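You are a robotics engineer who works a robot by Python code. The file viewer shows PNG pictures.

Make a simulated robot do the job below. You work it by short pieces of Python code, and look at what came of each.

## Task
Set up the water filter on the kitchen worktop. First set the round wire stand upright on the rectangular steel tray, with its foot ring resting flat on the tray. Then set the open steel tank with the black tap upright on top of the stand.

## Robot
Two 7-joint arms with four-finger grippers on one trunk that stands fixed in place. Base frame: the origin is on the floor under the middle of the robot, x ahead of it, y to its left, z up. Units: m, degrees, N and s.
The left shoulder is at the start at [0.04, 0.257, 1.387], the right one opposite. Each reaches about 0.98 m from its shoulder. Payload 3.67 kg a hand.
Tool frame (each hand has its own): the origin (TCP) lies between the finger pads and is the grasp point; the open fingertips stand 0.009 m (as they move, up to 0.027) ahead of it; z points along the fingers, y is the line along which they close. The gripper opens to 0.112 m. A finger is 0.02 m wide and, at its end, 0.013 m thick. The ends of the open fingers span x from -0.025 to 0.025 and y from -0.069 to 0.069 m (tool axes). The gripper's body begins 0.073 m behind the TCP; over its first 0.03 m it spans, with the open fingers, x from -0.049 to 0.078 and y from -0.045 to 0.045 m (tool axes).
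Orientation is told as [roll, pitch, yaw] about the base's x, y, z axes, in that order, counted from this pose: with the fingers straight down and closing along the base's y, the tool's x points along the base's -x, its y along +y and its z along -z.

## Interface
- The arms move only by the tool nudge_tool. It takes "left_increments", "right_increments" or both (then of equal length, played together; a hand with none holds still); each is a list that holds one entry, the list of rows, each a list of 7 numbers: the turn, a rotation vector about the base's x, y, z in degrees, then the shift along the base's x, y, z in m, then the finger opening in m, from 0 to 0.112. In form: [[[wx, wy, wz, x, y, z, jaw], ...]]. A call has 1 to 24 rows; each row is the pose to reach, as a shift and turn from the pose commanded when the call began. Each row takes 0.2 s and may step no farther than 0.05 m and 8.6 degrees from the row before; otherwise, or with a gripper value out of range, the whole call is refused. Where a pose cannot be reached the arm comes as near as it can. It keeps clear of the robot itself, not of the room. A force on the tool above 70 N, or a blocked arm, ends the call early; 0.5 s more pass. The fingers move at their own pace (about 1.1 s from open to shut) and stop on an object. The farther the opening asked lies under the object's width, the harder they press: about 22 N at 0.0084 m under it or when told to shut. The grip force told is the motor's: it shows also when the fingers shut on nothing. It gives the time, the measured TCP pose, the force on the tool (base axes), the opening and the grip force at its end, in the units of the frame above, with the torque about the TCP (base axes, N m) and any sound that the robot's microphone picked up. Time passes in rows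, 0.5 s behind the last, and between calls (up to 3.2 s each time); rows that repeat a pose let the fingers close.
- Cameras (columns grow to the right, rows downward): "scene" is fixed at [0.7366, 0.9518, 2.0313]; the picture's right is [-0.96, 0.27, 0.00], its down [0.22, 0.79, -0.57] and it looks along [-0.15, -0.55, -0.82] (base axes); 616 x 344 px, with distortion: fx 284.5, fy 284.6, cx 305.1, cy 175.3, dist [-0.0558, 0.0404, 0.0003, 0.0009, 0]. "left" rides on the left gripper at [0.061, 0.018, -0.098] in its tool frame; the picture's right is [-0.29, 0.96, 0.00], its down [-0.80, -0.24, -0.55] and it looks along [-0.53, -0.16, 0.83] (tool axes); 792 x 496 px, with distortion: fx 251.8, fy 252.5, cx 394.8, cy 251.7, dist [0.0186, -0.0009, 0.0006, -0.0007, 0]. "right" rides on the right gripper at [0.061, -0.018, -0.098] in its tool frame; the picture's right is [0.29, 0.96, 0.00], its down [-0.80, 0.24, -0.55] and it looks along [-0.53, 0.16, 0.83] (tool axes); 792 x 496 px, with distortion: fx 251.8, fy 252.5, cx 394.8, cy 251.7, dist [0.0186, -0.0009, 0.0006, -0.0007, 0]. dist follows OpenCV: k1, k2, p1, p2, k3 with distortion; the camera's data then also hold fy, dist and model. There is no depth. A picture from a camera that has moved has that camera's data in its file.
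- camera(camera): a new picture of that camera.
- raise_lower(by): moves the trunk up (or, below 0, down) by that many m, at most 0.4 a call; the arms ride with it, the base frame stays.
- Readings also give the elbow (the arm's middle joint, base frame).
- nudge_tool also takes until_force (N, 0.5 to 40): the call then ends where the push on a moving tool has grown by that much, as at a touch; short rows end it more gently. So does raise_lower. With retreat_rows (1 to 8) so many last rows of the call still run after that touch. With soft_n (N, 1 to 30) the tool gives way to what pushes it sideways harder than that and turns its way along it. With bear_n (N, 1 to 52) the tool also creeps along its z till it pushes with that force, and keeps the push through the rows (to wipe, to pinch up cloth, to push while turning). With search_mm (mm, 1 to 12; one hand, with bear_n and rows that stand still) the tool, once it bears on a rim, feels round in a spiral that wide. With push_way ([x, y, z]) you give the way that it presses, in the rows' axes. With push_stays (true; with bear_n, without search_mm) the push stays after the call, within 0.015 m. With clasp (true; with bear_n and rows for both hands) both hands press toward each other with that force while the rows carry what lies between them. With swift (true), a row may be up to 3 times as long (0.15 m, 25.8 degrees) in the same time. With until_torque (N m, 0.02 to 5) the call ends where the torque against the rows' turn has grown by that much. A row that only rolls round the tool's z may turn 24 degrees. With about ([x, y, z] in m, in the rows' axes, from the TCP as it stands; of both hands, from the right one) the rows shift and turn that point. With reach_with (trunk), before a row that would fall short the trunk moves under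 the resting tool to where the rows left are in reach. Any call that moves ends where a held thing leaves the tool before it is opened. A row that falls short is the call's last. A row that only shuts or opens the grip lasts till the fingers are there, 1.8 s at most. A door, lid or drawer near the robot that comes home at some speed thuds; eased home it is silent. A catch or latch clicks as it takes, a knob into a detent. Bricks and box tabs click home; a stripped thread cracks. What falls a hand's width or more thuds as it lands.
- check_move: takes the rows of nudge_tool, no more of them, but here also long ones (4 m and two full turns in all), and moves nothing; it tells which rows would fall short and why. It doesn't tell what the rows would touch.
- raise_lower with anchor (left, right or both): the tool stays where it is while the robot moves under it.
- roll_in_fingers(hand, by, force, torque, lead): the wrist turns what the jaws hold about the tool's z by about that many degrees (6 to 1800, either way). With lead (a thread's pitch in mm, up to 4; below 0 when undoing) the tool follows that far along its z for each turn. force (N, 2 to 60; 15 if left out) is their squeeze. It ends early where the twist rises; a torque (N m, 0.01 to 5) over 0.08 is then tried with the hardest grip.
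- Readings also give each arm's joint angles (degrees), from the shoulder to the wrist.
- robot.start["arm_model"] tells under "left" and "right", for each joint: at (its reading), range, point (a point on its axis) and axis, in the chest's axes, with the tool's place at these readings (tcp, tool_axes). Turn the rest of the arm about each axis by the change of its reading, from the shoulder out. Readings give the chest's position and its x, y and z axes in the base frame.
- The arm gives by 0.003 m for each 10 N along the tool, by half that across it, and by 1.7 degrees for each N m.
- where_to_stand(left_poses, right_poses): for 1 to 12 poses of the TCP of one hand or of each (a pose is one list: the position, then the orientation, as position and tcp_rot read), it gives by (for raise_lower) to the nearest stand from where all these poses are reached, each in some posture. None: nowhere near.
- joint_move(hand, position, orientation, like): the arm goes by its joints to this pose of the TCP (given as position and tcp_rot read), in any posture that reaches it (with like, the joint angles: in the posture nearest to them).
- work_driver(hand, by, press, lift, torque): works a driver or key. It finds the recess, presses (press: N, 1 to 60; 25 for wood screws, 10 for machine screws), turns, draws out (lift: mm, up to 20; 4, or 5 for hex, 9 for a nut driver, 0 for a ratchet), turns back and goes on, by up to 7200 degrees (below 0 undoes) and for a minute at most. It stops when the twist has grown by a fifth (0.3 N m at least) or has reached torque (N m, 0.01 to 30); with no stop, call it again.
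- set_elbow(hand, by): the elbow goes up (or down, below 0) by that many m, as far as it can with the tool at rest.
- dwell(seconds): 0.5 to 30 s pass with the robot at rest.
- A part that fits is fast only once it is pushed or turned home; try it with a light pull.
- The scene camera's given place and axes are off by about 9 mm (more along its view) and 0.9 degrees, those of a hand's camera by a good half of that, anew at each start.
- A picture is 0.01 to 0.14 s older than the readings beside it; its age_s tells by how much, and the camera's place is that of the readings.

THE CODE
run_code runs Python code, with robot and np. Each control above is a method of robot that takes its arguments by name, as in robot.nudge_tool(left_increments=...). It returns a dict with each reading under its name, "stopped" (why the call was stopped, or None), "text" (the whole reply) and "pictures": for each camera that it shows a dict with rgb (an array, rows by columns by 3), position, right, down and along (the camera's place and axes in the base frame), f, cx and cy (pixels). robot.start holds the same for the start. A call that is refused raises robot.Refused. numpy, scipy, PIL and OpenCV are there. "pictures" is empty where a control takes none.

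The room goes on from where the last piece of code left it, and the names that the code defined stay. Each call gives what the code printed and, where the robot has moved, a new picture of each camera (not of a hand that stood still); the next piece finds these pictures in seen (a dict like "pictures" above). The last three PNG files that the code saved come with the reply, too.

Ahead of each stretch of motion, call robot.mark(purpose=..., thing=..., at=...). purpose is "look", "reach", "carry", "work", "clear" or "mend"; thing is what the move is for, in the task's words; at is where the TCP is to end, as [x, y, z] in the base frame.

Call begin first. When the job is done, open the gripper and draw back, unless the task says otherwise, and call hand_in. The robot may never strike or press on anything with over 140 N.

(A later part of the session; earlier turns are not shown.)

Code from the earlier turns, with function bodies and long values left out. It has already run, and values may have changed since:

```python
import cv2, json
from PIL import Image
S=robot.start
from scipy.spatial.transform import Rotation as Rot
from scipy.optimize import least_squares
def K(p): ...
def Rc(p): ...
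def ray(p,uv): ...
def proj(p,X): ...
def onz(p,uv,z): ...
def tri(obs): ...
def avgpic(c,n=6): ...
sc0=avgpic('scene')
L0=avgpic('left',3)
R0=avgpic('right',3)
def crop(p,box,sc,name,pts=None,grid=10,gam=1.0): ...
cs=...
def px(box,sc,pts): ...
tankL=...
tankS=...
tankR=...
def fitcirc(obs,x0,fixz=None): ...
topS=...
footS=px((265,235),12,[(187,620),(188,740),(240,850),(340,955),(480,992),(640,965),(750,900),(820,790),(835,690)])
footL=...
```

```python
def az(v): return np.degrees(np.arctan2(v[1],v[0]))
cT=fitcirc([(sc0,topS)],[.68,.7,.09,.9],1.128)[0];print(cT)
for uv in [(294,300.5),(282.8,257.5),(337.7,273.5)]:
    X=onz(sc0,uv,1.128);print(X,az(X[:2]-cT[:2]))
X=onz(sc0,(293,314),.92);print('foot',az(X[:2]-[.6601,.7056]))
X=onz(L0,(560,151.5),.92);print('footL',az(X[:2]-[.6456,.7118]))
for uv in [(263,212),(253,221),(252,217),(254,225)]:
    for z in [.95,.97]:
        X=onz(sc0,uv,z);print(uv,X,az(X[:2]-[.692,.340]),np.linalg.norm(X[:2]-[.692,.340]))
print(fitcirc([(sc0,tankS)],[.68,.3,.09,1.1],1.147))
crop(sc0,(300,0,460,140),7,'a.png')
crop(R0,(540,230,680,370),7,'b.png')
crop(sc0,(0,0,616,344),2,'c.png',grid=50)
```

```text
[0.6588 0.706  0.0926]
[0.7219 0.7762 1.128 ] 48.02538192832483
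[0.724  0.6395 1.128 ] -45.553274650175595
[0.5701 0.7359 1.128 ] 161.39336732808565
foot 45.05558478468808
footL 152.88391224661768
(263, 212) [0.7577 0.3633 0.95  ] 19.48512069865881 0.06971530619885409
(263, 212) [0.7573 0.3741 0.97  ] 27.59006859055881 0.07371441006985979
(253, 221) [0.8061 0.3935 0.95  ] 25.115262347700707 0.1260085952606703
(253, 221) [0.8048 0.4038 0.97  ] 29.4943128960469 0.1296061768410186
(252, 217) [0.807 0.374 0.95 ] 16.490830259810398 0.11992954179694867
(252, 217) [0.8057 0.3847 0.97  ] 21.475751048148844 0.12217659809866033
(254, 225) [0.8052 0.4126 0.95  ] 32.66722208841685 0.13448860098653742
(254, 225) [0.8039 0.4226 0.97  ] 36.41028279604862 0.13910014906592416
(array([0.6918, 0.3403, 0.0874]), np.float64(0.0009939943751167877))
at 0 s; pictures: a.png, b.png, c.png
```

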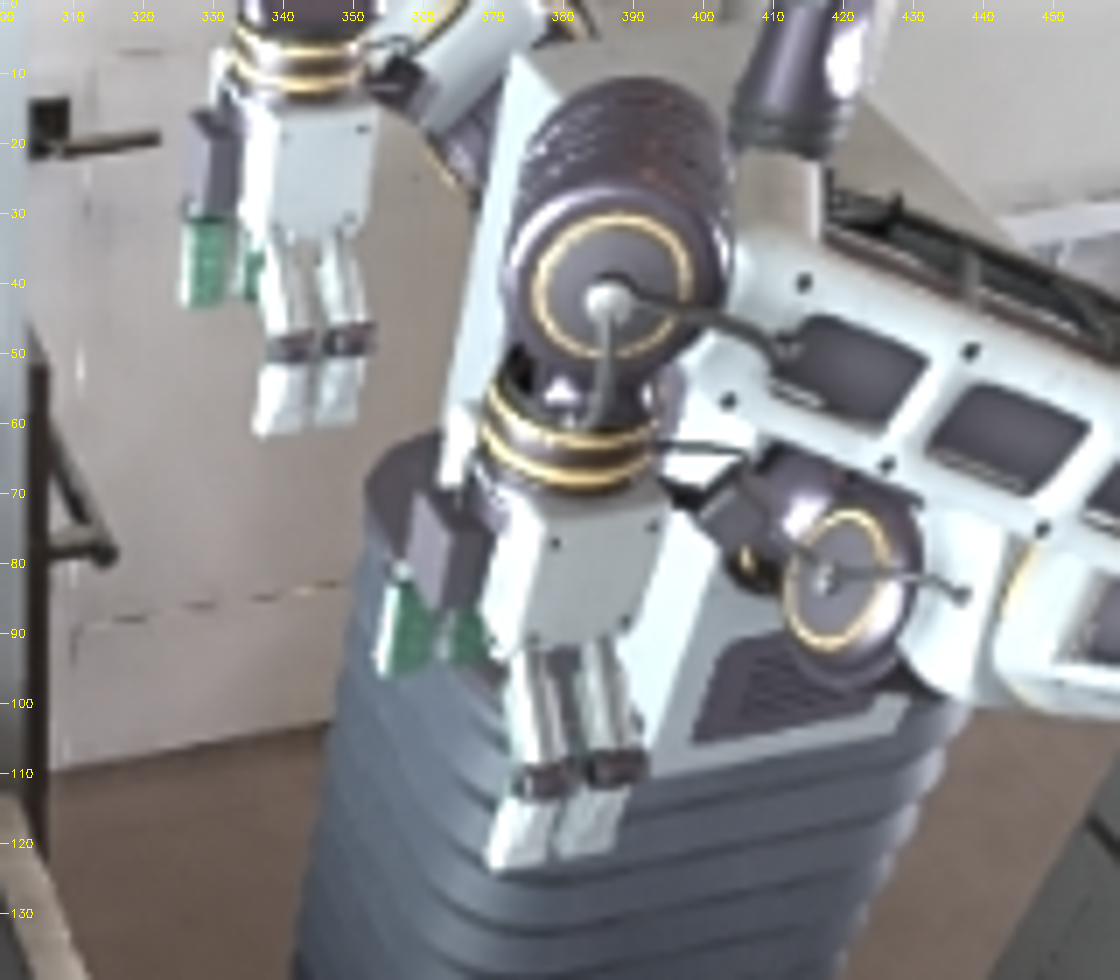

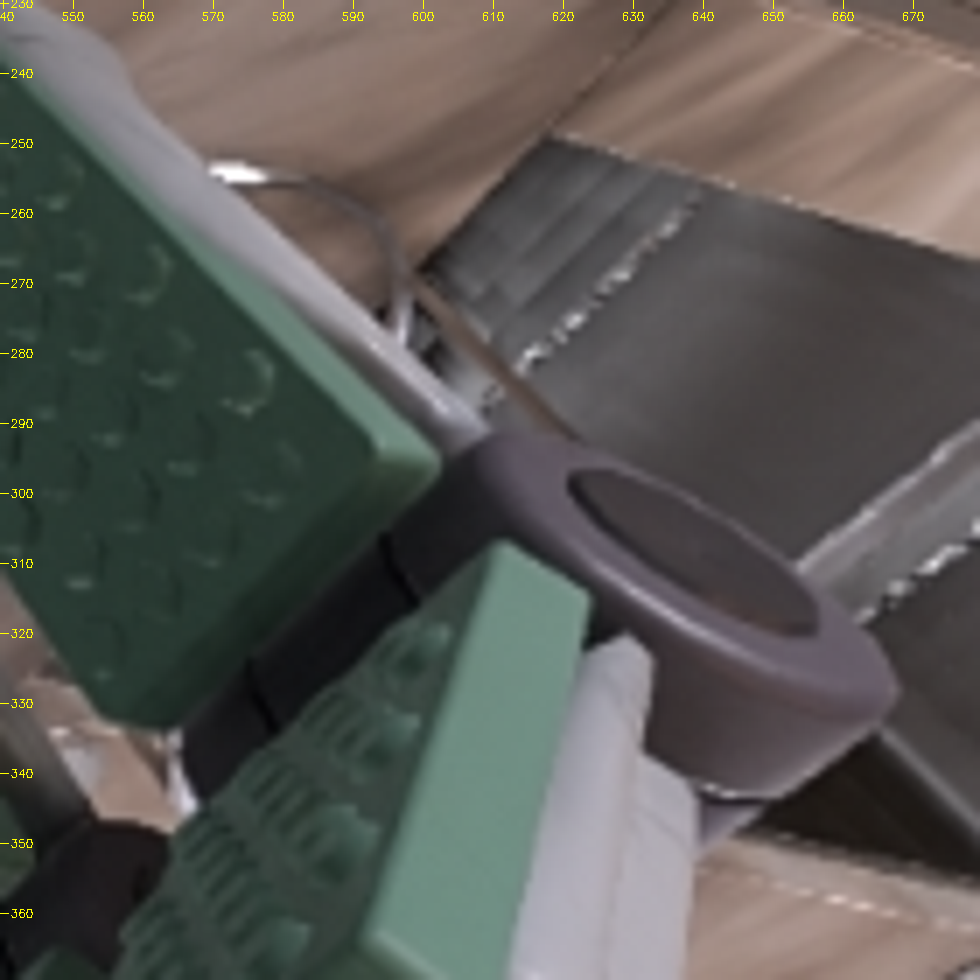

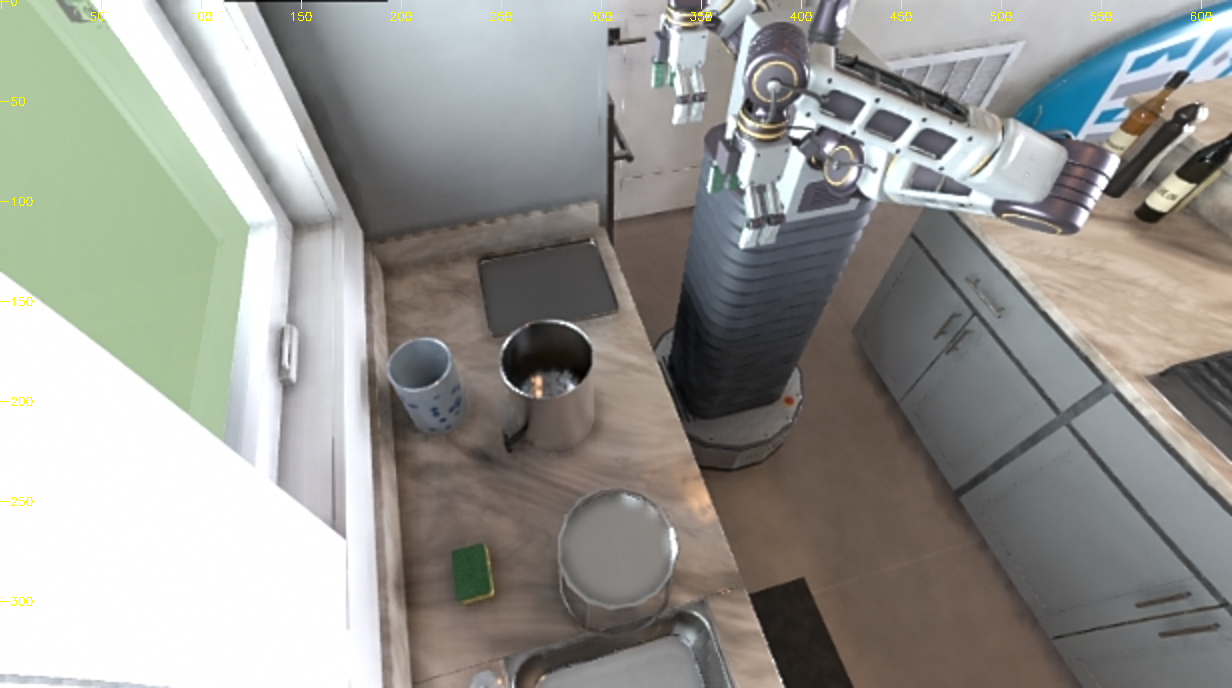

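```python
R_home=np.diag([-1.,1,-1])
def Rof(rpy): return Rot.from_euler('xyz',rpy,degrees=True).as_matrix()@R_home
def rpyof(R): return Rot.from_matrix(R@R_home.T).as_euler('xyz',degrees=True)
def Rside(a,pitch=0):
    a=np.radians(a);p=np.radians(pitch)
    z=np.array([np.cos(a)*np.cos(p),np.sin(a)*np.cos(p),-np.sin(p)]);x=np.array([-np.sin(a),np.cos(a),0]);y=np.cross(z,x)
    return np.c_[x,y,z]
AM=S['arm_model']
def fk(h,q,st=S):
    m=AM[h];T=np.eye(4);pts=[]
    for i in range(7):
        p=np.array(m['point'][i]);a=np.array(m['axis'][i]);a=a/np.linalg.norm(a)
        pts.append(T[:3,:3]@p+T[:3,3])
        R=Rot.from_rotvec(a*np.radians(q[i]-m['at'][i])).as_matrix();A=np.eye(4);A[:3,:3]=R;A[:3,3]=p-R@p;T=T@A
    C=np.array(st['chest axes']).T;c=np.array(st['chest position'])
    return c+C@(T[:3,:3]@m['tcp']+T[:3,3]),C@T[:3,:3]@np.array(m['tool_axes']).T,np.array(pts)@C.T+c
print(fk('left',S['left_joint angles']));print(fk('right',S['right_joint angles']))
cmd={h:dict(p=np.array(S[h+'_position']),R=Rof(S[h+'_tcp_rot']),j=0.112) for h in ['left','right']}
def torows(h,poses):
    c=cmd[h];return [[*map(float,Rot.from_matrix(R@c['R'].T).as_rotvec(degrees=True)),*map(float,p-c['p']),float(j)] for p,R,j in poses]
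from scipy.interpolate import CubicSpline, PchipInterpolator
from scipy.spatial.transform import Slerp
def path(h,wps,n=None,step=0.035,ang=6.5,start=None,ease=0.5):
    c=start or cmd[h]; P=np.array([c['p']]+[w[0] for w in wps],float);Rs=Rot.from_matrix([c['R']]+[w[1] for w in wps]);J=[c['j']]+[w[2] for w in wps]
    d=[max(np.linalg.norm(P[i+1]-P[i])/step,np.degrees((Rs[i+1]*Rs[i].inv()).magnitude())/ang,1e-3) for i in range(len(wps))]
    t=np.r_[0,np.cumsum(d)]
    if n is None: n=max(2,int(np.ceil(t[-1]))+1)
    w=np.ones(n); 
    if n>=4: w[0]=w[-1]=0.4; w[1]=w[-2]=0.8
    s=np.minimum(np.cumsum(w)/w.sum()*t[-1],t[-1])
    f=PchipInterpolator(t,P);sl=Slerp(t,Rs)
    return [(f(u),sl(u).as_matrix(),float(np.interp(u,t,J))) for u in s]
def simik(h,poses,q0,st=S):
    q=np.array(q0,float);out=[]
    lo,hi=np.array(AM[h]['range']).T
    for p,R,j in poses:
        qp=q.copy()
        def res(q):
            a,B,_=fk(h,q,st);return np.r_[(a-p)*1000,Rot.from_matrix(B@R.T).as_rotvec(degrees=True)*3,(q-qp)*0.03]
        r=least_squares(res,np.clip(q,lo+1e-3,hi-1e-3),bounds=(lo,hi));q=r.x;out.append((q.copy(),fk(h,q,st)[2],np.abs(r.fun[:6]).max()))
    return out
stand_c=np.array([0.647,0.714]);a=38
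u=np.array([np.cos(np.radians(a)),np.sin(np.radians(a))])
pre=np.r_[stand_c-u*0.19,1.19]
pl=path('left',[(pre,Rside(a,12),0.09)]);print(len(pl),pre)
for q,pts,e in simik('left',pl,S['left_joint angles']): print(q.round(0),pts[3],pts[5],round(e,2))
r=robot.check_move(left_increments=[torows('left',pl)]);print(r)
```

```text
(array([0.3598, 0.3937, 1.4737]), array([[-1.    ,  0.0002,  0.002 ],
       [ 0.0002,  1.    ,  0.0005],
       [-0.002 ,  0.0005, -1.    ]]), array([[0.0394, 0.1808, 1.3861],
       [0.0395, 0.2562, 1.386 ],
       [0.0232, 0.3469, 1.4373],
       [0.0132, 0.5544, 1.573 ],
       [0.1285, 0.5191, 1.6263],
       [0.3594, 0.3936, 1.6952],
       [0.3595, 0.3936, 1.6402]]))
(array([0.3415, 0.062 , 1.4569]), array([[-1.    ,  0.002 ,  0.0036],
       [ 0.002 ,  1.    ,  0.0018],
       [-0.0036,  0.0018, -1.    ]]), array([[ 0.0394, -0.1814,  1.386 ],
       [ 0.0394, -0.2569,  1.3861],
       [ 0.1081, -0.2886,  1.4595],
       [ 0.2761, -0.3318,  1.6368],
       [ 0.312 , -0.2082,  1.666 ],
       [ 0.3407,  0.0617,  1.6784],
       [ 0.3409,  0.0617,  1.6234]]))
16 [0.4973 0.597  1.19  ]
[  17.  120.   14.  114.  129. -104.   27.] [0.0157 0.5553 1.5718] [0.3643 0.3941 1.6865] 0.0
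[  18.  119.   12.  117.  123. -102.   24.] [0.015  0.559  1.5658] [0.3635 0.3901 1.6694] 0.0
[  19.  118.    9.  120.  116. -100.   22.] [0.0136 0.5636 1.5575] [0.3617 0.3858 1.6462] 0.0
[ 21. 117.   5. 123. 109. -98.  20.] [0.0111 0.568  1.549 ] [0.3592 0.3826 1.621 ] 0.0
[ 23. 116.   0. 126. 101. -94.  18.] [0.0073 0.5712 1.542 ] [0.3561 0.3805 1.5938] 0.0
[ 26. 116.  -5. 130.  94. -90.  16.] [0.0018 0.5722 1.5385] [0.3525 0.3799 1.5647] 0.01
[ 27. 117. -11. 132.  86. -86.  15.] [-0.0041  0.5712  1.5392] [0.3486 0.3809 1.5338] 0.01
[ 28. 119. -17. 135.  77. -80.  16.] [-0.0083  0.569   1.5423] [0.3447 0.3836 1.5014] 0.01
[ 27. 120. -22. 137.  68. -75.  17.] [-0.0093  0.5673  1.5455] [0.3407 0.3881 1.4674] 0.01
[ 26. 120. -27. 138.  57. -71.  20.] [-0.0063  0.5671  1.5467] [0.337  0.3947 1.4322] 0.01
[ 24. 120. -32. 139.  44. -68.  23.] [0.0001 0.5694 1.544 ] [0.3336 0.4034 1.3959] 0.01
[ 21. 119. -36. 138.  31. -67.  27.] [0.009  0.5739 1.5366] [0.3307 0.4142 1.3587] 0.01
[ 19. 116. -40. 136.  18. -66.  30.] [0.0191 0.5801 1.5247] [0.3285 0.4272 1.3207] 0.01
[ 16. 114. -44. 134.   6. -66.  33.] [0.0295 0.587  1.5087] [0.3271 0.4424 1.2824] 0.01
[ 13. 111. -46. 131.  -4. -66.  35.] [0.0372 0.5925 1.493 ] [0.3266 0.4562 1.2515] 0.01
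[ 12. 110. -47. 129.  -9. -66.  36.] [0.0408 0.5952 1.4844] [0.3266 0.4636 1.236 ] 0.0
{'stopped': None, 'text': 'every row is in reach', 'every row is in reach': '', 'pictures': {}}
at 0 s; pictures: scene
```

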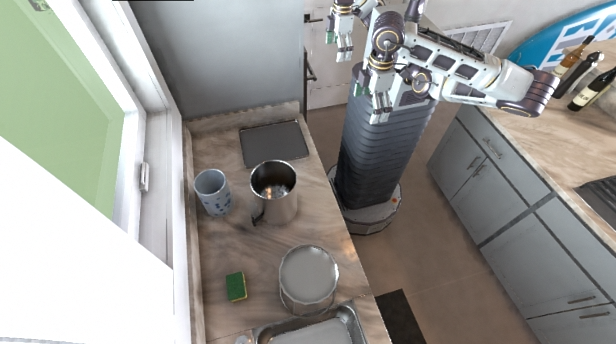

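```python
log=[]
def show(r):
    print('stopped:',r['stopped'])
    print(r['text'])
def go(left=None,right=None,quiet=False,**kw):
    a={}
    if left: a['left_increments']=[torows('left',left)]
    if right: a['right_increments']=[torows('right',right)]
    r=robot.nudge_tool(**a,**kw);log.append(r)
    for h,pl in (('left',left),('right',right)):
        if pl:
            if r['stopped'] is None: cmd[h]=dict(p=np.array(pl[-1][0]),R=pl[-1][1],j=pl[-1][2])
            else: cmd[h]=dict(p=np.array(r[h+'_position']),R=pl[-1][1],j=pl[-1][2])
    if not quiet: show(r)
    return r
pl=path('left',[(pre,Rside(a,12),0.112)])
robot.mark(purpose='reach',thing='round wire stand',at=[0.588,0.668,1.13])
r=go(left=pl)
```

```text
stopped: None
time_s: 4.5
left_position: [0.494, 0.5953, 1.1908]
left_tcp_rot: [78.0, 0.2, -51.8]
left_force: [-0.9, -0.4, -0.7]
left_ft_torque: [0.01, 0.01, -0.02]
left_width: 0.1119
left_gripper_force: 0.2
left_joint angles: [14.9, 110.0, -49.2, 130.4, -9.1, -66.7, 35.9]
left_elbow: [0.0354, 0.5959, 1.4882]
right_position: [0.3463, 0.0649, 1.4549]
right_tcp_rot: [0.0, 0.1, 0.0]
right_force: [0.3, 0.9, 0.1]
right_ft_torque: [0.01, 0.0, 0.04]
right_width: 0.1116
right_gripper_force: 0.0
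right_joint angles: [136.8, 17.6, -92.7, 101.6, -44.1, 92.5, -96.0]
right_elbow: [0.278, -0.3325, 1.6359]
left joints allow a turn about the tool's z of: [250.0, -150.0]
trunk travel left (down, up): [-0.508, 0.006]
chest position: [0.0037, 0.0026, 1.3853]
chest axes: [[1.0, 0.0, -0.0031], [0.0, 1.0, -0.0021], [0.0031, 0.0021, 1.0]]
at 4 s; pictures: scene, left
```

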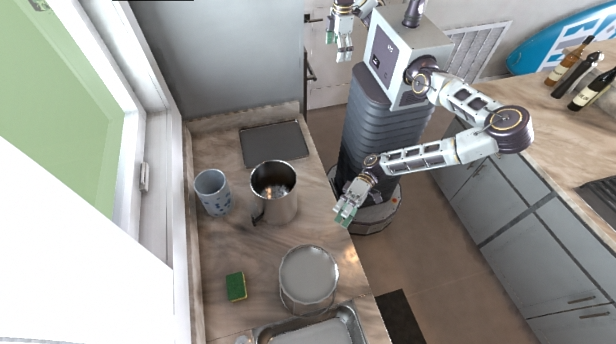

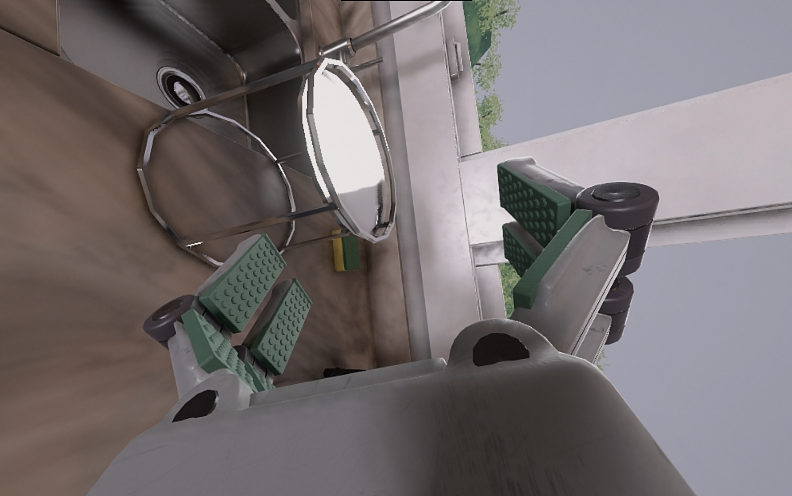

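```python
L1=avgpic('left',4);sc1=avgpic('scene',4)
crop(L1,(280,45,410,255),6,'a.png')
crop(L1,(120,40,410,290),4,'b.png',grid=20)
crop(L1,(295,160,405,255),11,'c.png')
print(L1['position'],L1['along'])
```

```text
[0.3847 0.5869 1.2288] [ 0.941   0.067  -0.3317]
at 4 s; pictures: a.png, b.png, c.png
```

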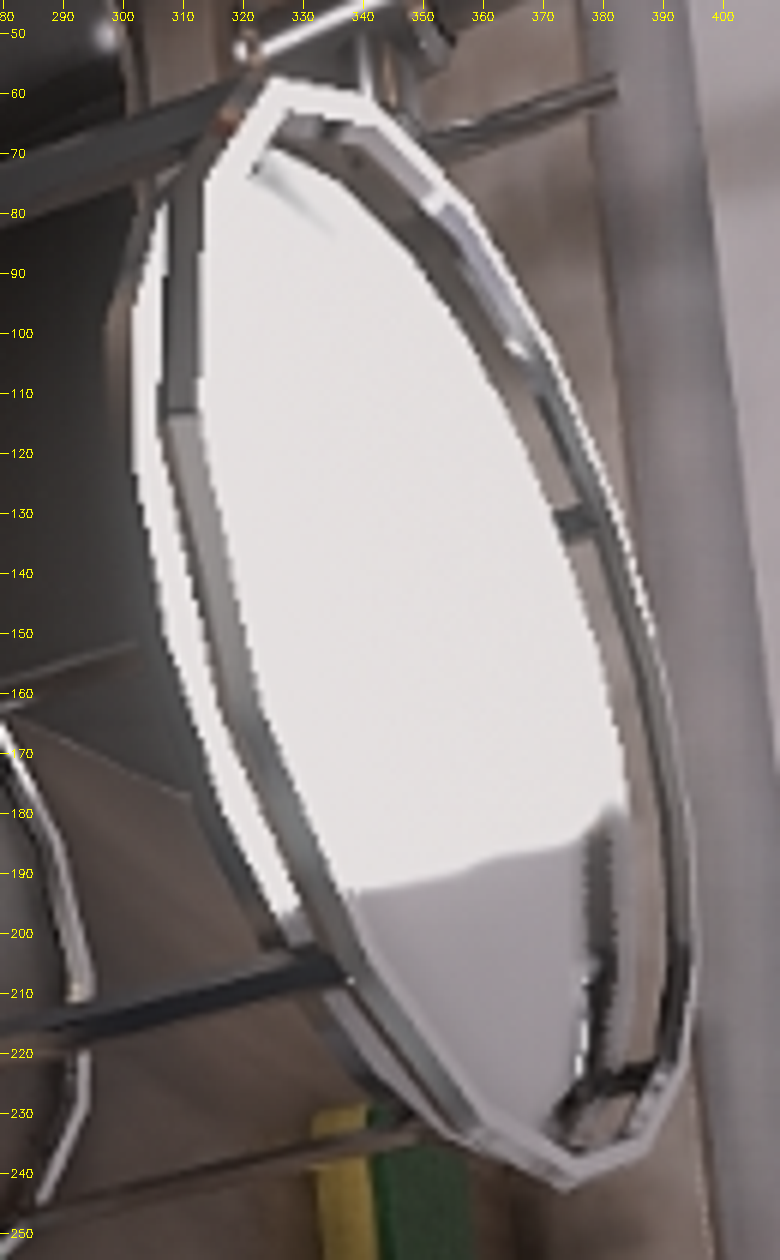

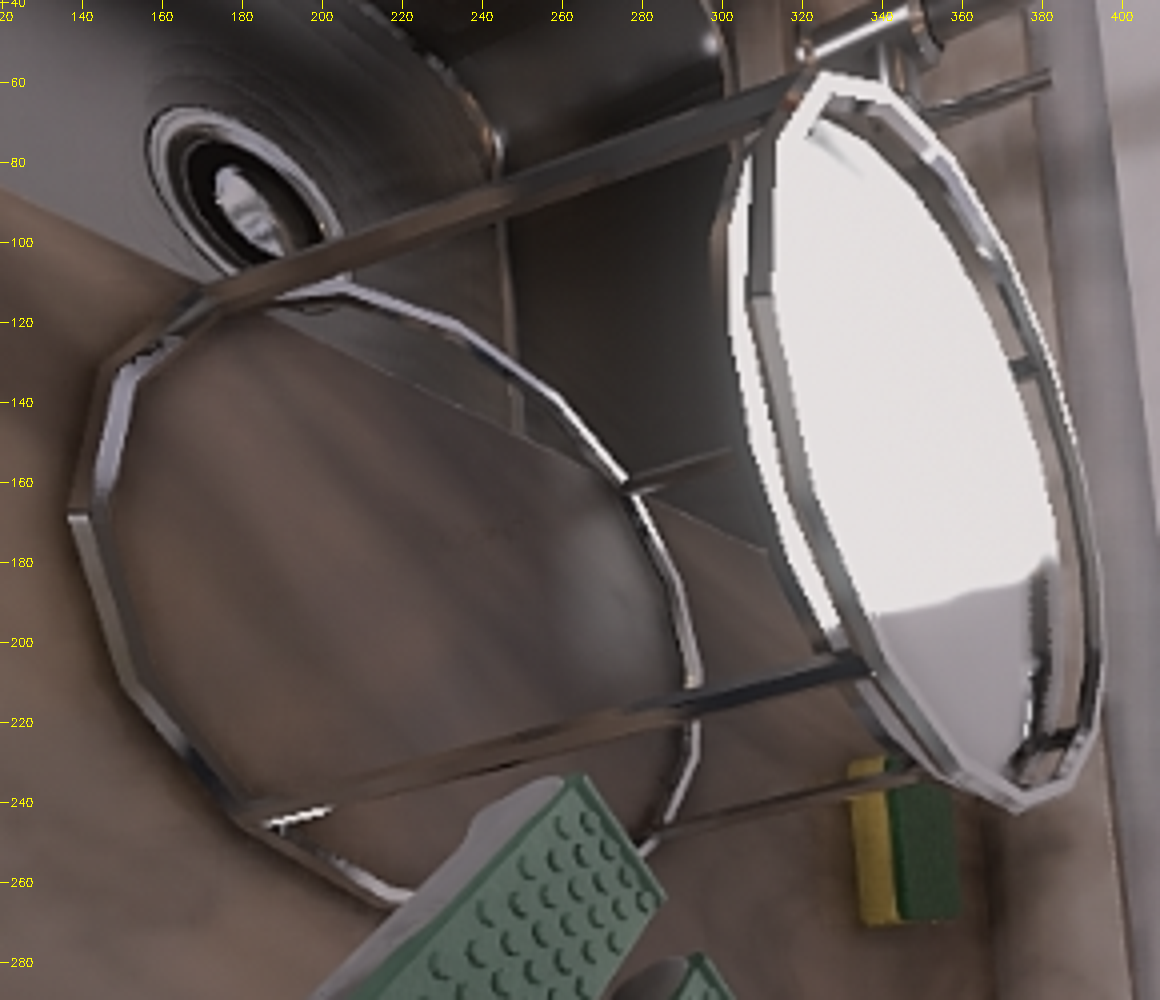

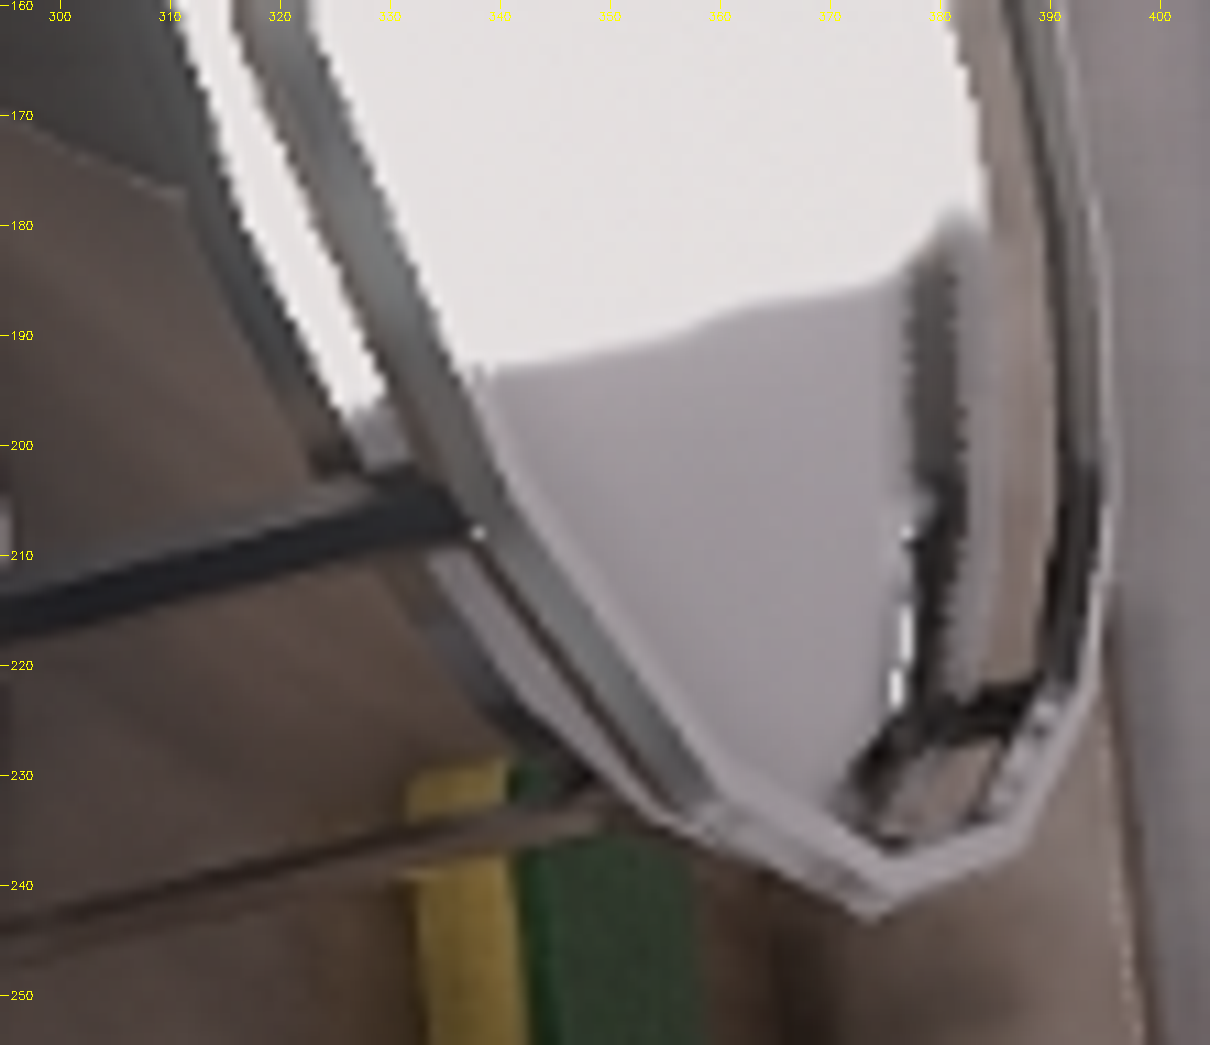

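```python
topL1=px((280,45),6,[(280,98),(190,185),(180,412),(238,700),(350,960),(470,1125),(570,1172),(645,1140),(678,1065),(685,950),(677,830),(645,660),(605,520),(540,370),(455,210),(360,115)])
plateL1=px((280,45),6,[(272,148),(340,185),(420,265),(495,390),(555,515),(600,660),(627,800),(630,950),(160,212),(133,300),(135,480),(170,650),(225,810),(280,915),(325,1000),(380,1075)])
platebL1=px((280,45),6,[(105,340),(110,420),(190,795),(260,940),(300,1000),(350,1080)])
footL1=px((120,40),4,[(205,300),(117,368),(88,515),(140,690),(255,818),(385,898),(660,832),(694,765),(695,680),(677,580),(630,490),(560,400),(457,327),(340,287)])
tankbL=px((365,195),7,[(130,225),(190,160),(260,125),(330,114),(400,122),(470,160),(520,215)])
def adj(p,e):
    q=dict(p);R=Rc(p);q['position']=p['position']+e[:3]@R
    R2=Rot.from_rotvec(e[3:],degrees=True).as_matrix()@R
    q['right'],q['down'],q['along']=R2;return q
th=np.linspace(0,2*np.pi,181)
def circ(c,r,z,t=th): return np.c_[c[0]+r*np.cos(t),c[1]+r*np.sin(t),np.full(len(t),z)]
def cdist(p,X,uv):
    P=proj(p,X);A=P[:-1];D=P[1:]-A;L=(D**2).sum(1)+1e-12
    W=uv[:,None,:]-A[None];t=np.clip((W*D).sum(2)/L,0,1);E=W-t[...,None]*D;d=np.linalg.norm(E,axis=2);i=d.argmin(1);k=np.arange(len(uv))
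    s=np.sign(D[i,0]*E[k,i,1]-D[i,1]*E[k,i,0]);return d[k,i]*s
par=dict(eS=np.zeros(6),eL=np.zeros(6),eR=np.zeros(6),sc=np.array([.647,.714]),rt=[.0926],zt=[1.13],rp=[.091],zp=[1.118],zpb=[1.113],rf=[.103],zf=[.92],tc=np.array([.68,.35]),tr=[.0875],tz=[1.147],
 c0=np.array([.468,-.155]),c1=np.array([.47,.1]),c2=np.array([.79,.1]),c3=np.array([.786,-.165]),zc=[.927])
def pack(d): return np.concatenate([np.atleast_1d(np.array(v,float)) for v in d.values()])
def unpack(x,d):
    o={};i=0
    for k,v in d.items():
        n=np.size(v);o[k]=x[i:i+n] if n>1 else x[i];i+=n
    return o
def res0(P):
    s=adj(sc0,P['eS']);l0=adj(L0,P['eL']);l1=adj(L1,P['eL']);r0=adj(R0,P['eR']);m={id(sc0):s,id(L0):l0,id(R0):r0}
    o=[P['eS']/[.005,.005,.009,.55,.55,.55],P['eL']/[.003,.003,.004,.33,.33,.33],P['eR']/[.003,.003,.004,.33,.33,.33]]
    top=circ(P['sc'],P['rt'],P['zt']);foot=circ(P['sc'],P['rf'],P['zf']);tk=circ(P['tc'],P['tr'],P['tz'])
    o+=[cdist(s,top,topS)/.7,cdist(l1,top,topL1),cdist(l1,circ(P['sc'],P['rp'],P['zp']),plateL1),cdist(l1,circ(P['sc'],P['rp'],P['zpb']),platebL1),
        cdist(s,foot,footS)/.7,cdist(l0,foot,footL),cdist(l1,foot,footL1),cdist(s,tk,tankS)/.7,cdist(l0,tk,tankL)/.7,cdist(r0,tk,tankR)/.7]
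    for i,k in enumerate(['n-','n+','f+','f-']):
        for p,uv in cs[k]: o.append((proj(m[id(p)],np.r_[P['c%d'%i],P['zc']])[0]-uv)/.7)
    return np.concatenate(o)
def solve(fn,par):
    r=least_squares(lambda x:fn(unpack(x,par)),pack(par),x_scale='jac',loss='soft_l1');P=unpack(r.x,par)
    sd=unpack(np.sqrt(np.diag(np.linalg.pinv(r.jac.T@r.jac))),par)
    for k in P: print(k,np.round(P[k],4),'+-',np.round(sd[k],4))
    print('rms',np.sqrt(np.mean(r.fun**2)));return P
P=solve(res0,par)
l1=adj(L1,P['eL'])
for uv in px((120,40),4,[(205,300),(255,818),(630,490),(660,832)]): print('leg',az(onz(l1,uv,P['zf'])[:2]-P['sc']))
print([round(az(x[:2]-P['sc'])) for x in onz(l1,topL1,P['zt'])])
crop(L1,(120,40,410,290),4,'b.png',grid=20,pts=np.r_[proj(l1,circ(P['sc'],P['rt'],P['zt'])),proj(l1,circ(P['sc'],P['rf'],P['zf'])),proj(l1,circ(P['sc'],P['rp'],P['zp']))])
```

```text
eS [ 0.0119  0.0048 -0.0013  0.1006 -0.2422  0.6666] +- [0.0066 0.0045 0.006  0.2455 0.3109 0.3655]
eL [ 0.0013  0.0046  0.0003 -0.9557  0.0184 -0.2602] +- [0.0021 0.0033 0.0031 0.3146 0.1562 0.1662]
eR [ 0.0012 -0.0009  0.0033 -0.1015  0.0042  0.1264] +- [0.003  0.0026 0.004  0.2423 0.266  0.2319]
sc [0.6408 0.7148] +- [0.0038 0.0024]
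rt 0.094 +- 0.0009
zt 1.1147 +- 0.0028
rp 0.0902 +- 0.001
zp 1.1041 +- 0.0028
zpb 1.0998 +- 0.0029
rf 0.1043 +- 0.001
zf 0.9218 +- 0.0043
tc [0.6776 0.3528] +- [0.0036 0.0022]
tr 0.0872 +- 0.0007
tz 1.1442 +- 0.0035
c0 [ 0.4616 -0.1513] +- [0.0037 0.0064]
c1 [0.4622 0.1062] +- [0.0039 0.0042]
c2 [0.7821 0.1044] +- [0.0056 0.0044]
c3 [ 0.781  -0.1598] +- [0.0066 0.0067]
zc 0.9209 +- 0.0069
rms 0.6926418182279533
leg 137.98070122038146
leg -133.16514273978856
leg 45.29359512631201
leg -42.9677276969424
[132, 158, -180, -157, -134, -110, -86, -59, -39, -19, 1, 26, 46, 68, 90, 112]
at 4 s; pictures: b.png
```

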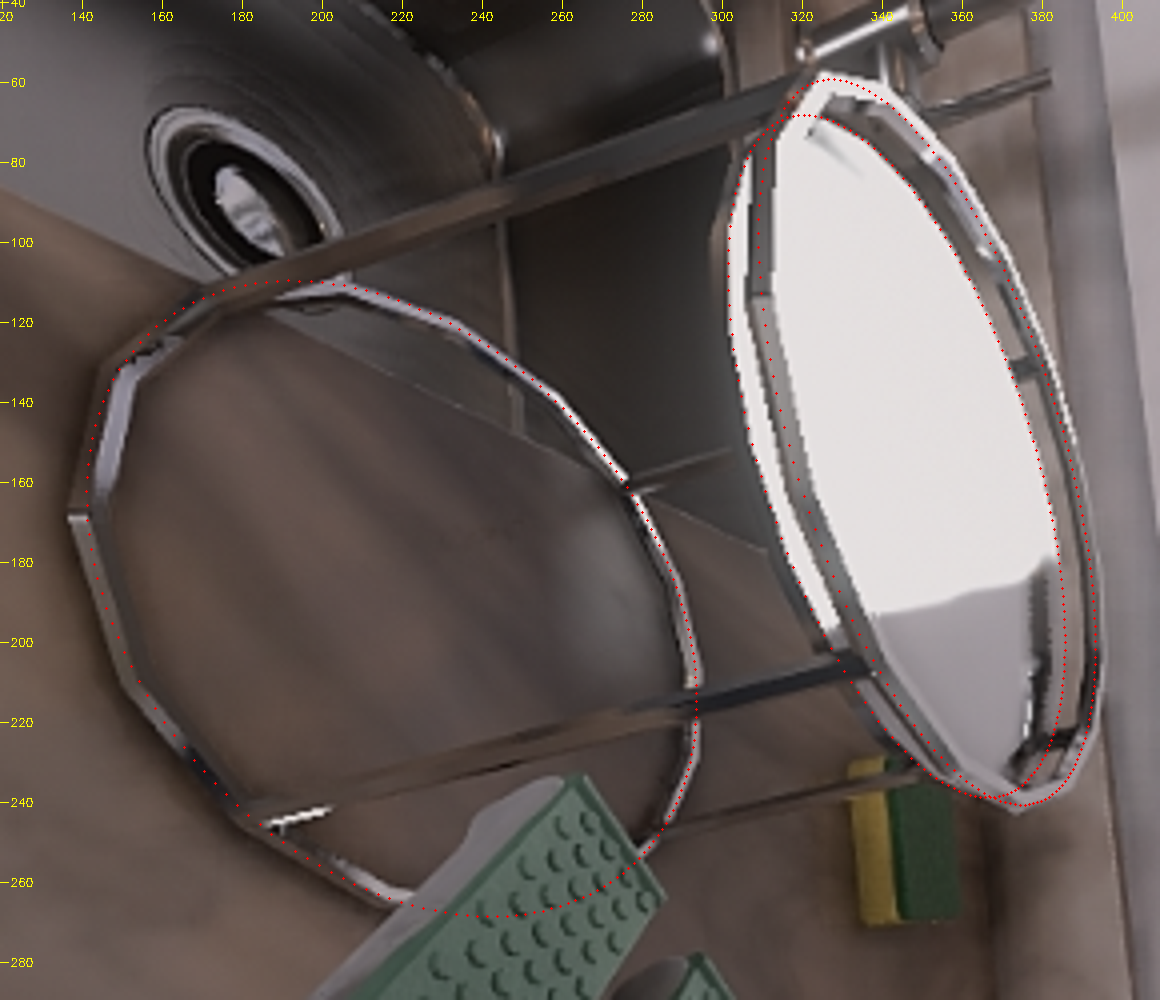

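```python
def tool(r,h): return np.array(r[h+'_position']),Rof(r[h+'_tcp_rot'])
def ontool(p,uv,T,axis,val):
    o=(p['position']-T[0])@T[1];d=ray(p,uv)@T[1];return o+d*(val-o[axis])/d[axis]
T1=tool(r,'left')
for cam in (L1,l1):
    print('cam in tool',(cam['position']-T1[0])@T1[1])
    for uv in [(265.5,233),(286.3,263.7),(294.5,277.5),(311.5,303),(201,297),(238,332)]: print(uv,ontool(cam,uv,T1,1,-.056))
    for uv in [(497,164.5),(501,206.5),(501.8,225),(557.5,204.5)]: print(uv,ontool(cam,uv,T1,1,.056))
crop(L1,(135,220,325,400),6,'a.png')
crop(L1,(485,145,665,325),6,'b.png')
print(cmd['left']['p'],T1[0])
```

```text
cam in tool [ 0.0611  0.018  -0.097 ]
(265.5, 233) [ 0.023  -0.056   0.0053]
(286.3, 263.7) [ 0.0046 -0.056   0.0054]
(294.5, 277.5) [-0.0041 -0.056   0.0047]
(311.5, 303) [-0.0232 -0.056   0.0047]
(201, 297) [ 0.025  -0.056  -0.0386]
(238, 332) [ 0.0069 -0.056  -0.038 ]
(497, 164.5) [0.0154 0.056  0.0289]
(501, 206.5) [-0.0066  0.056   0.0272]
(501.8, 225) [-0.0185  0.056   0.028 ]
(557.5, 204.5) [ 0.018   0.056  -0.0257]
cam in tool [ 0.057   0.0181 -0.0992]
(265.5, 233) [ 0.0204 -0.056   0.005 ]
(286.3, 263.7) [ 0.0018 -0.056   0.0053]
(294.5, 277.5) [-0.0069 -0.056   0.0047]
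(311.5, 303) [-0.0261 -0.056   0.0049]
(201, 297) [ 0.0219 -0.056  -0.0395]
(238, 332) [ 0.0037 -0.056  -0.0387]
(497, 164.5) [0.0139 0.056  0.0244]
(501, 206.5) [-0.0078  0.056   0.0234]
(501.8, 225) [-0.0195  0.056   0.0245]
(557.5, 204.5) [ 0.0153  0.056  -0.0284]
[0.4973 0.597  1.19  ] [0.494  0.5953 1.1908]
at 4 s; pictures: a.png, b.png
```

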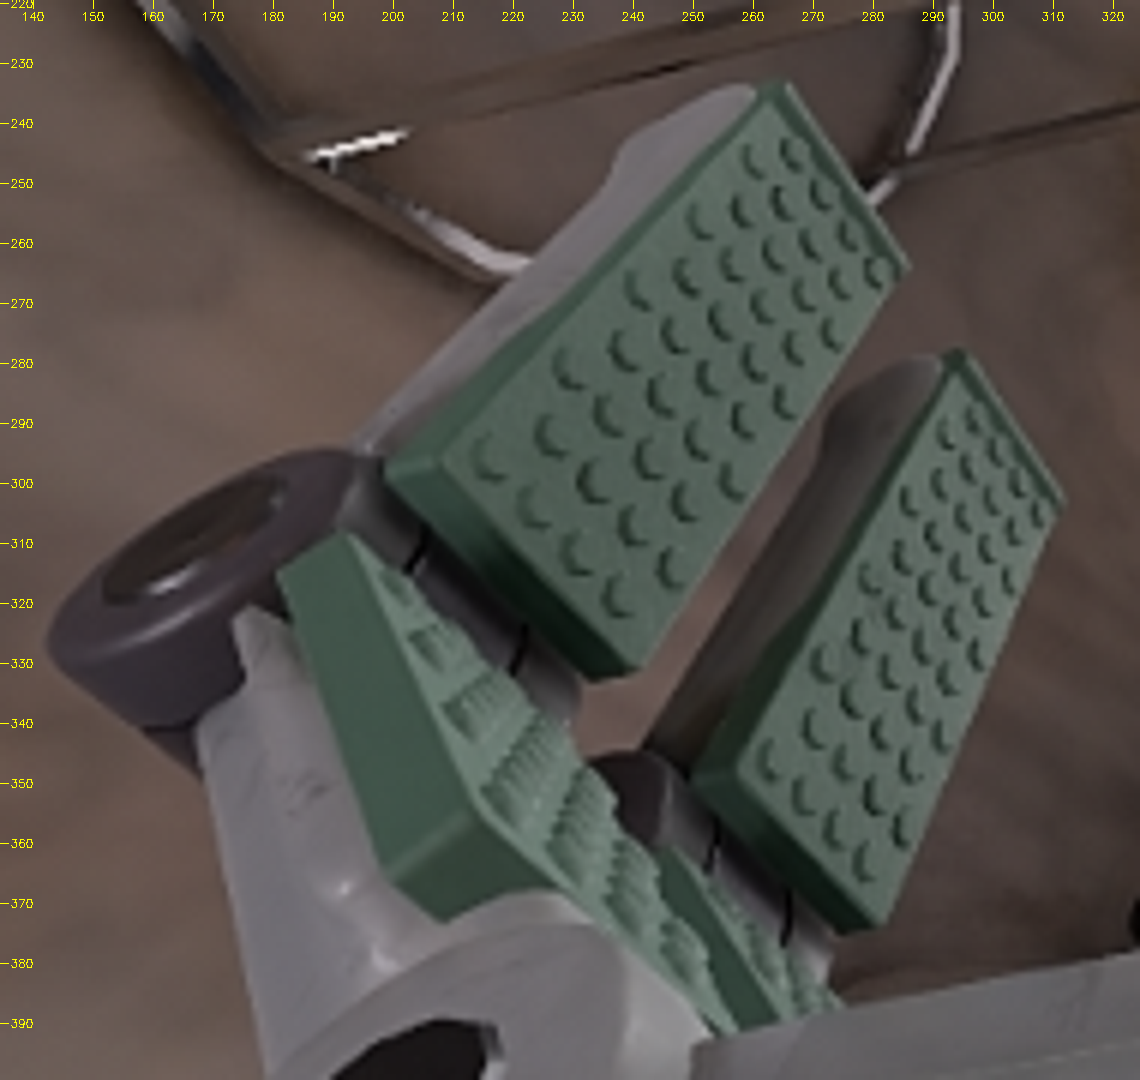

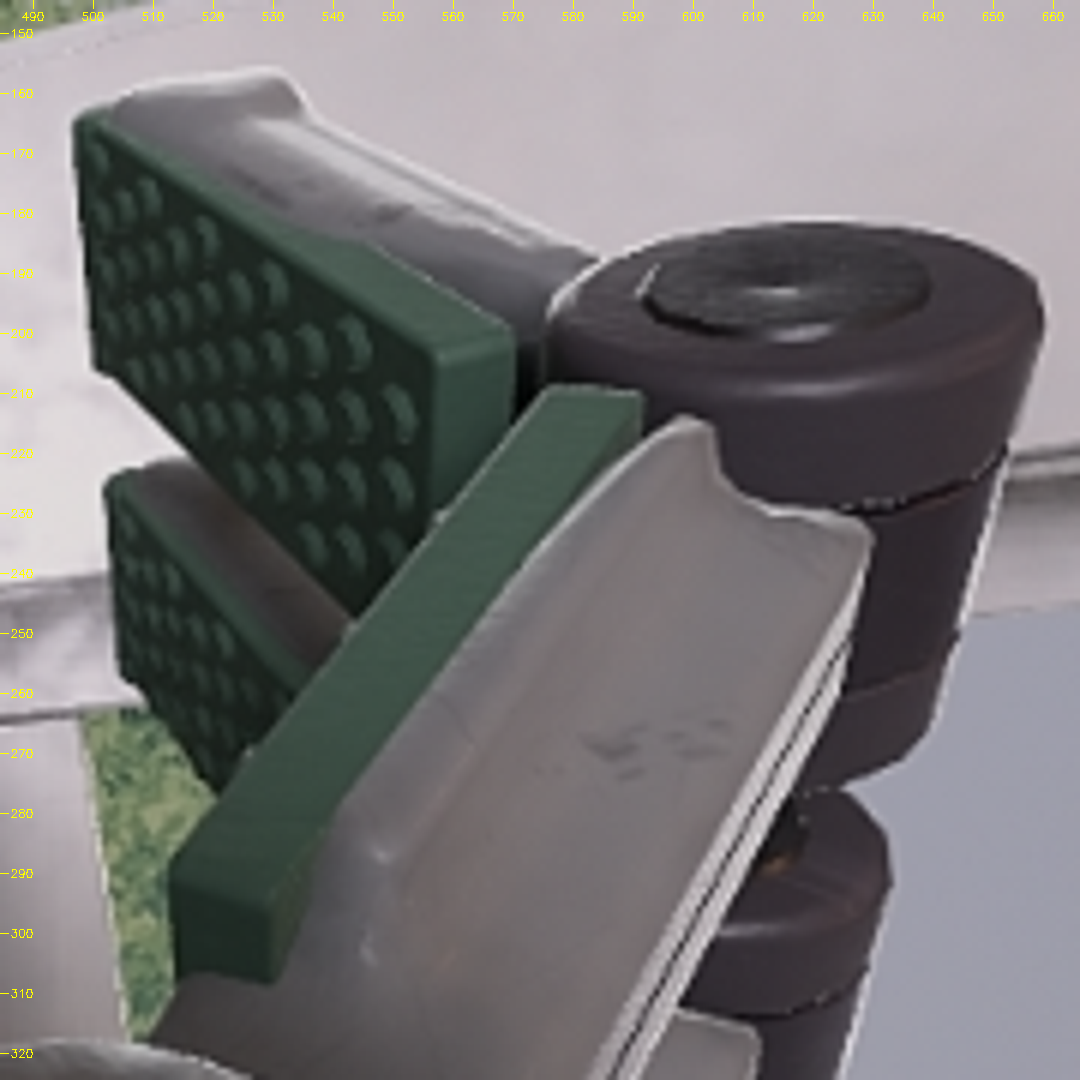

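```python
fingL=[((1,-1,1),(265.8,233)),((.5,-1,1),(286.3,263.7)),((-.5,-1,1),(294.7,277.5)),((-1,-1,1),(311.5,303)),
((1,1,1),(496.8,164.5)),((.5,1,1),(500,206)),((-.5,1,1),(501.5,225)),((-1,1,1),(504.3,256.5)),
((1,-1,0),(207.5,296.5)),((.5,-1,0),(241.5,331)),((-.5,-1,0),(253,348.5)),((-1,-1,0),(281.5,373.5)),((1,1,0),(557,203.5))]
def nomcam(h):
    s=1 if h=='left' else -1
    q={k:v for k,v in L0.items() if k!='rgb'}
    al=np.array([-.53,-.159*s,.833]);al/=np.linalg.norm(al);ri=np.array([-.2874*s,.9578,0]);
    q.update(position=np.array([.061,.018*s,-.098]),right=ri,along=al,down=np.cross(al,ri));return q
def fres(h,f,P,e):
    c=adj(nomcam(h),e);o=[]
    for (a,b,t),uv in f:
        X=[np.sign(a)*(P['fx'][0] if abs(a)==1 else P['fx'][1]),b*P['fy'][0 if t else 1],P['fz'][0 if t else 1]]
        o.append((proj(c,X)[0]-uv)/.8)
    return np.concatenate(o)
par1=dict(par);par1.update(fx=np.array([.024,.004]),fy=np.array([.056,.056]),fz=np.array([.009,-.035]))
def fprior(P): return [(P['fx'][0]-.0245)/.0007,(P['fy'][0]-.056)/.0007,(P['fy'][1]-.056)/.0007,(P['fz'][0]-.009)/.001]
def res1(P): return np.r_[res0(P),fres('left',fingL,P,P['eL']),fprior(P)]
P=solve(res1,par1);print(fres('left',fingL,P,P['eL']).round(1))
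crop(R0,(160,140,290,320),6,'a.png')
crop(R0,(465,215,625,395),6,'b.png')
```

```text
eS [ 0.0158  0.005  -0.002   0.1454 -0.2539  0.6785] +- [0.0064 0.0045 0.0055 0.2446 0.3169 0.3723]
eL [ 0.0031 -0.0011 -0.0036 -0.6828 -0.0641 -0.3609] +- [0.0003 0.0008 0.0016 0.1917 0.098  0.0959]
eR [ 0.0039 -0.0015  0.002  -0.1171 -0.1695  0.1026] +- [0.0041 0.0026 0.0032 0.2403 0.3016 0.2204]
sc [0.6376 0.7181] +- [0.0031 0.0015]
rt 0.0937 +- 0.0009
zt 1.119 +- 0.0015
rp 0.09 +- 0.001
zp 1.1084 +- 0.0015
zpb 1.1041 +- 0.0017
rf 0.1039 +- 0.001
zf 0.9267 +- 0.0036
tc [0.6741 0.3565] +- [0.0033 0.0012]
tr 0.0873 +- 0.0007
tz 1.1459 +- 0.0034
c0 [ 0.4586 -0.1466] +- [0.0031 0.0062]
c1 [0.4591 0.1103] +- [0.0033 0.0039]
c2 [0.7787 0.1085] +- [0.0055 0.0042]
c3 [ 0.7772 -0.1548] +- [0.0065 0.0063]
zc 0.9225 +- 0.0069
fx [0.0242 0.005 ] +- [0.0003 0.0002]
fy [0.0554 0.0568] +- [0.0007 0.0007]
fz [ 0.0085 -0.0351] +- [0.001  0.0012]
rms 0.7570547160261015
[-0.4  0.1 -0.4  0.1  0.9  0.5  0.2 -0.7 -0.   0.3  0.1 -0.1  0.2 -0.6 -0.  -0.3 -0.8 -0.9 -0.2  0.8  4.2 -1.3 -0.1  0.5 -0.1  0.4]
at 4 s; pictures: a.png, b.png
```

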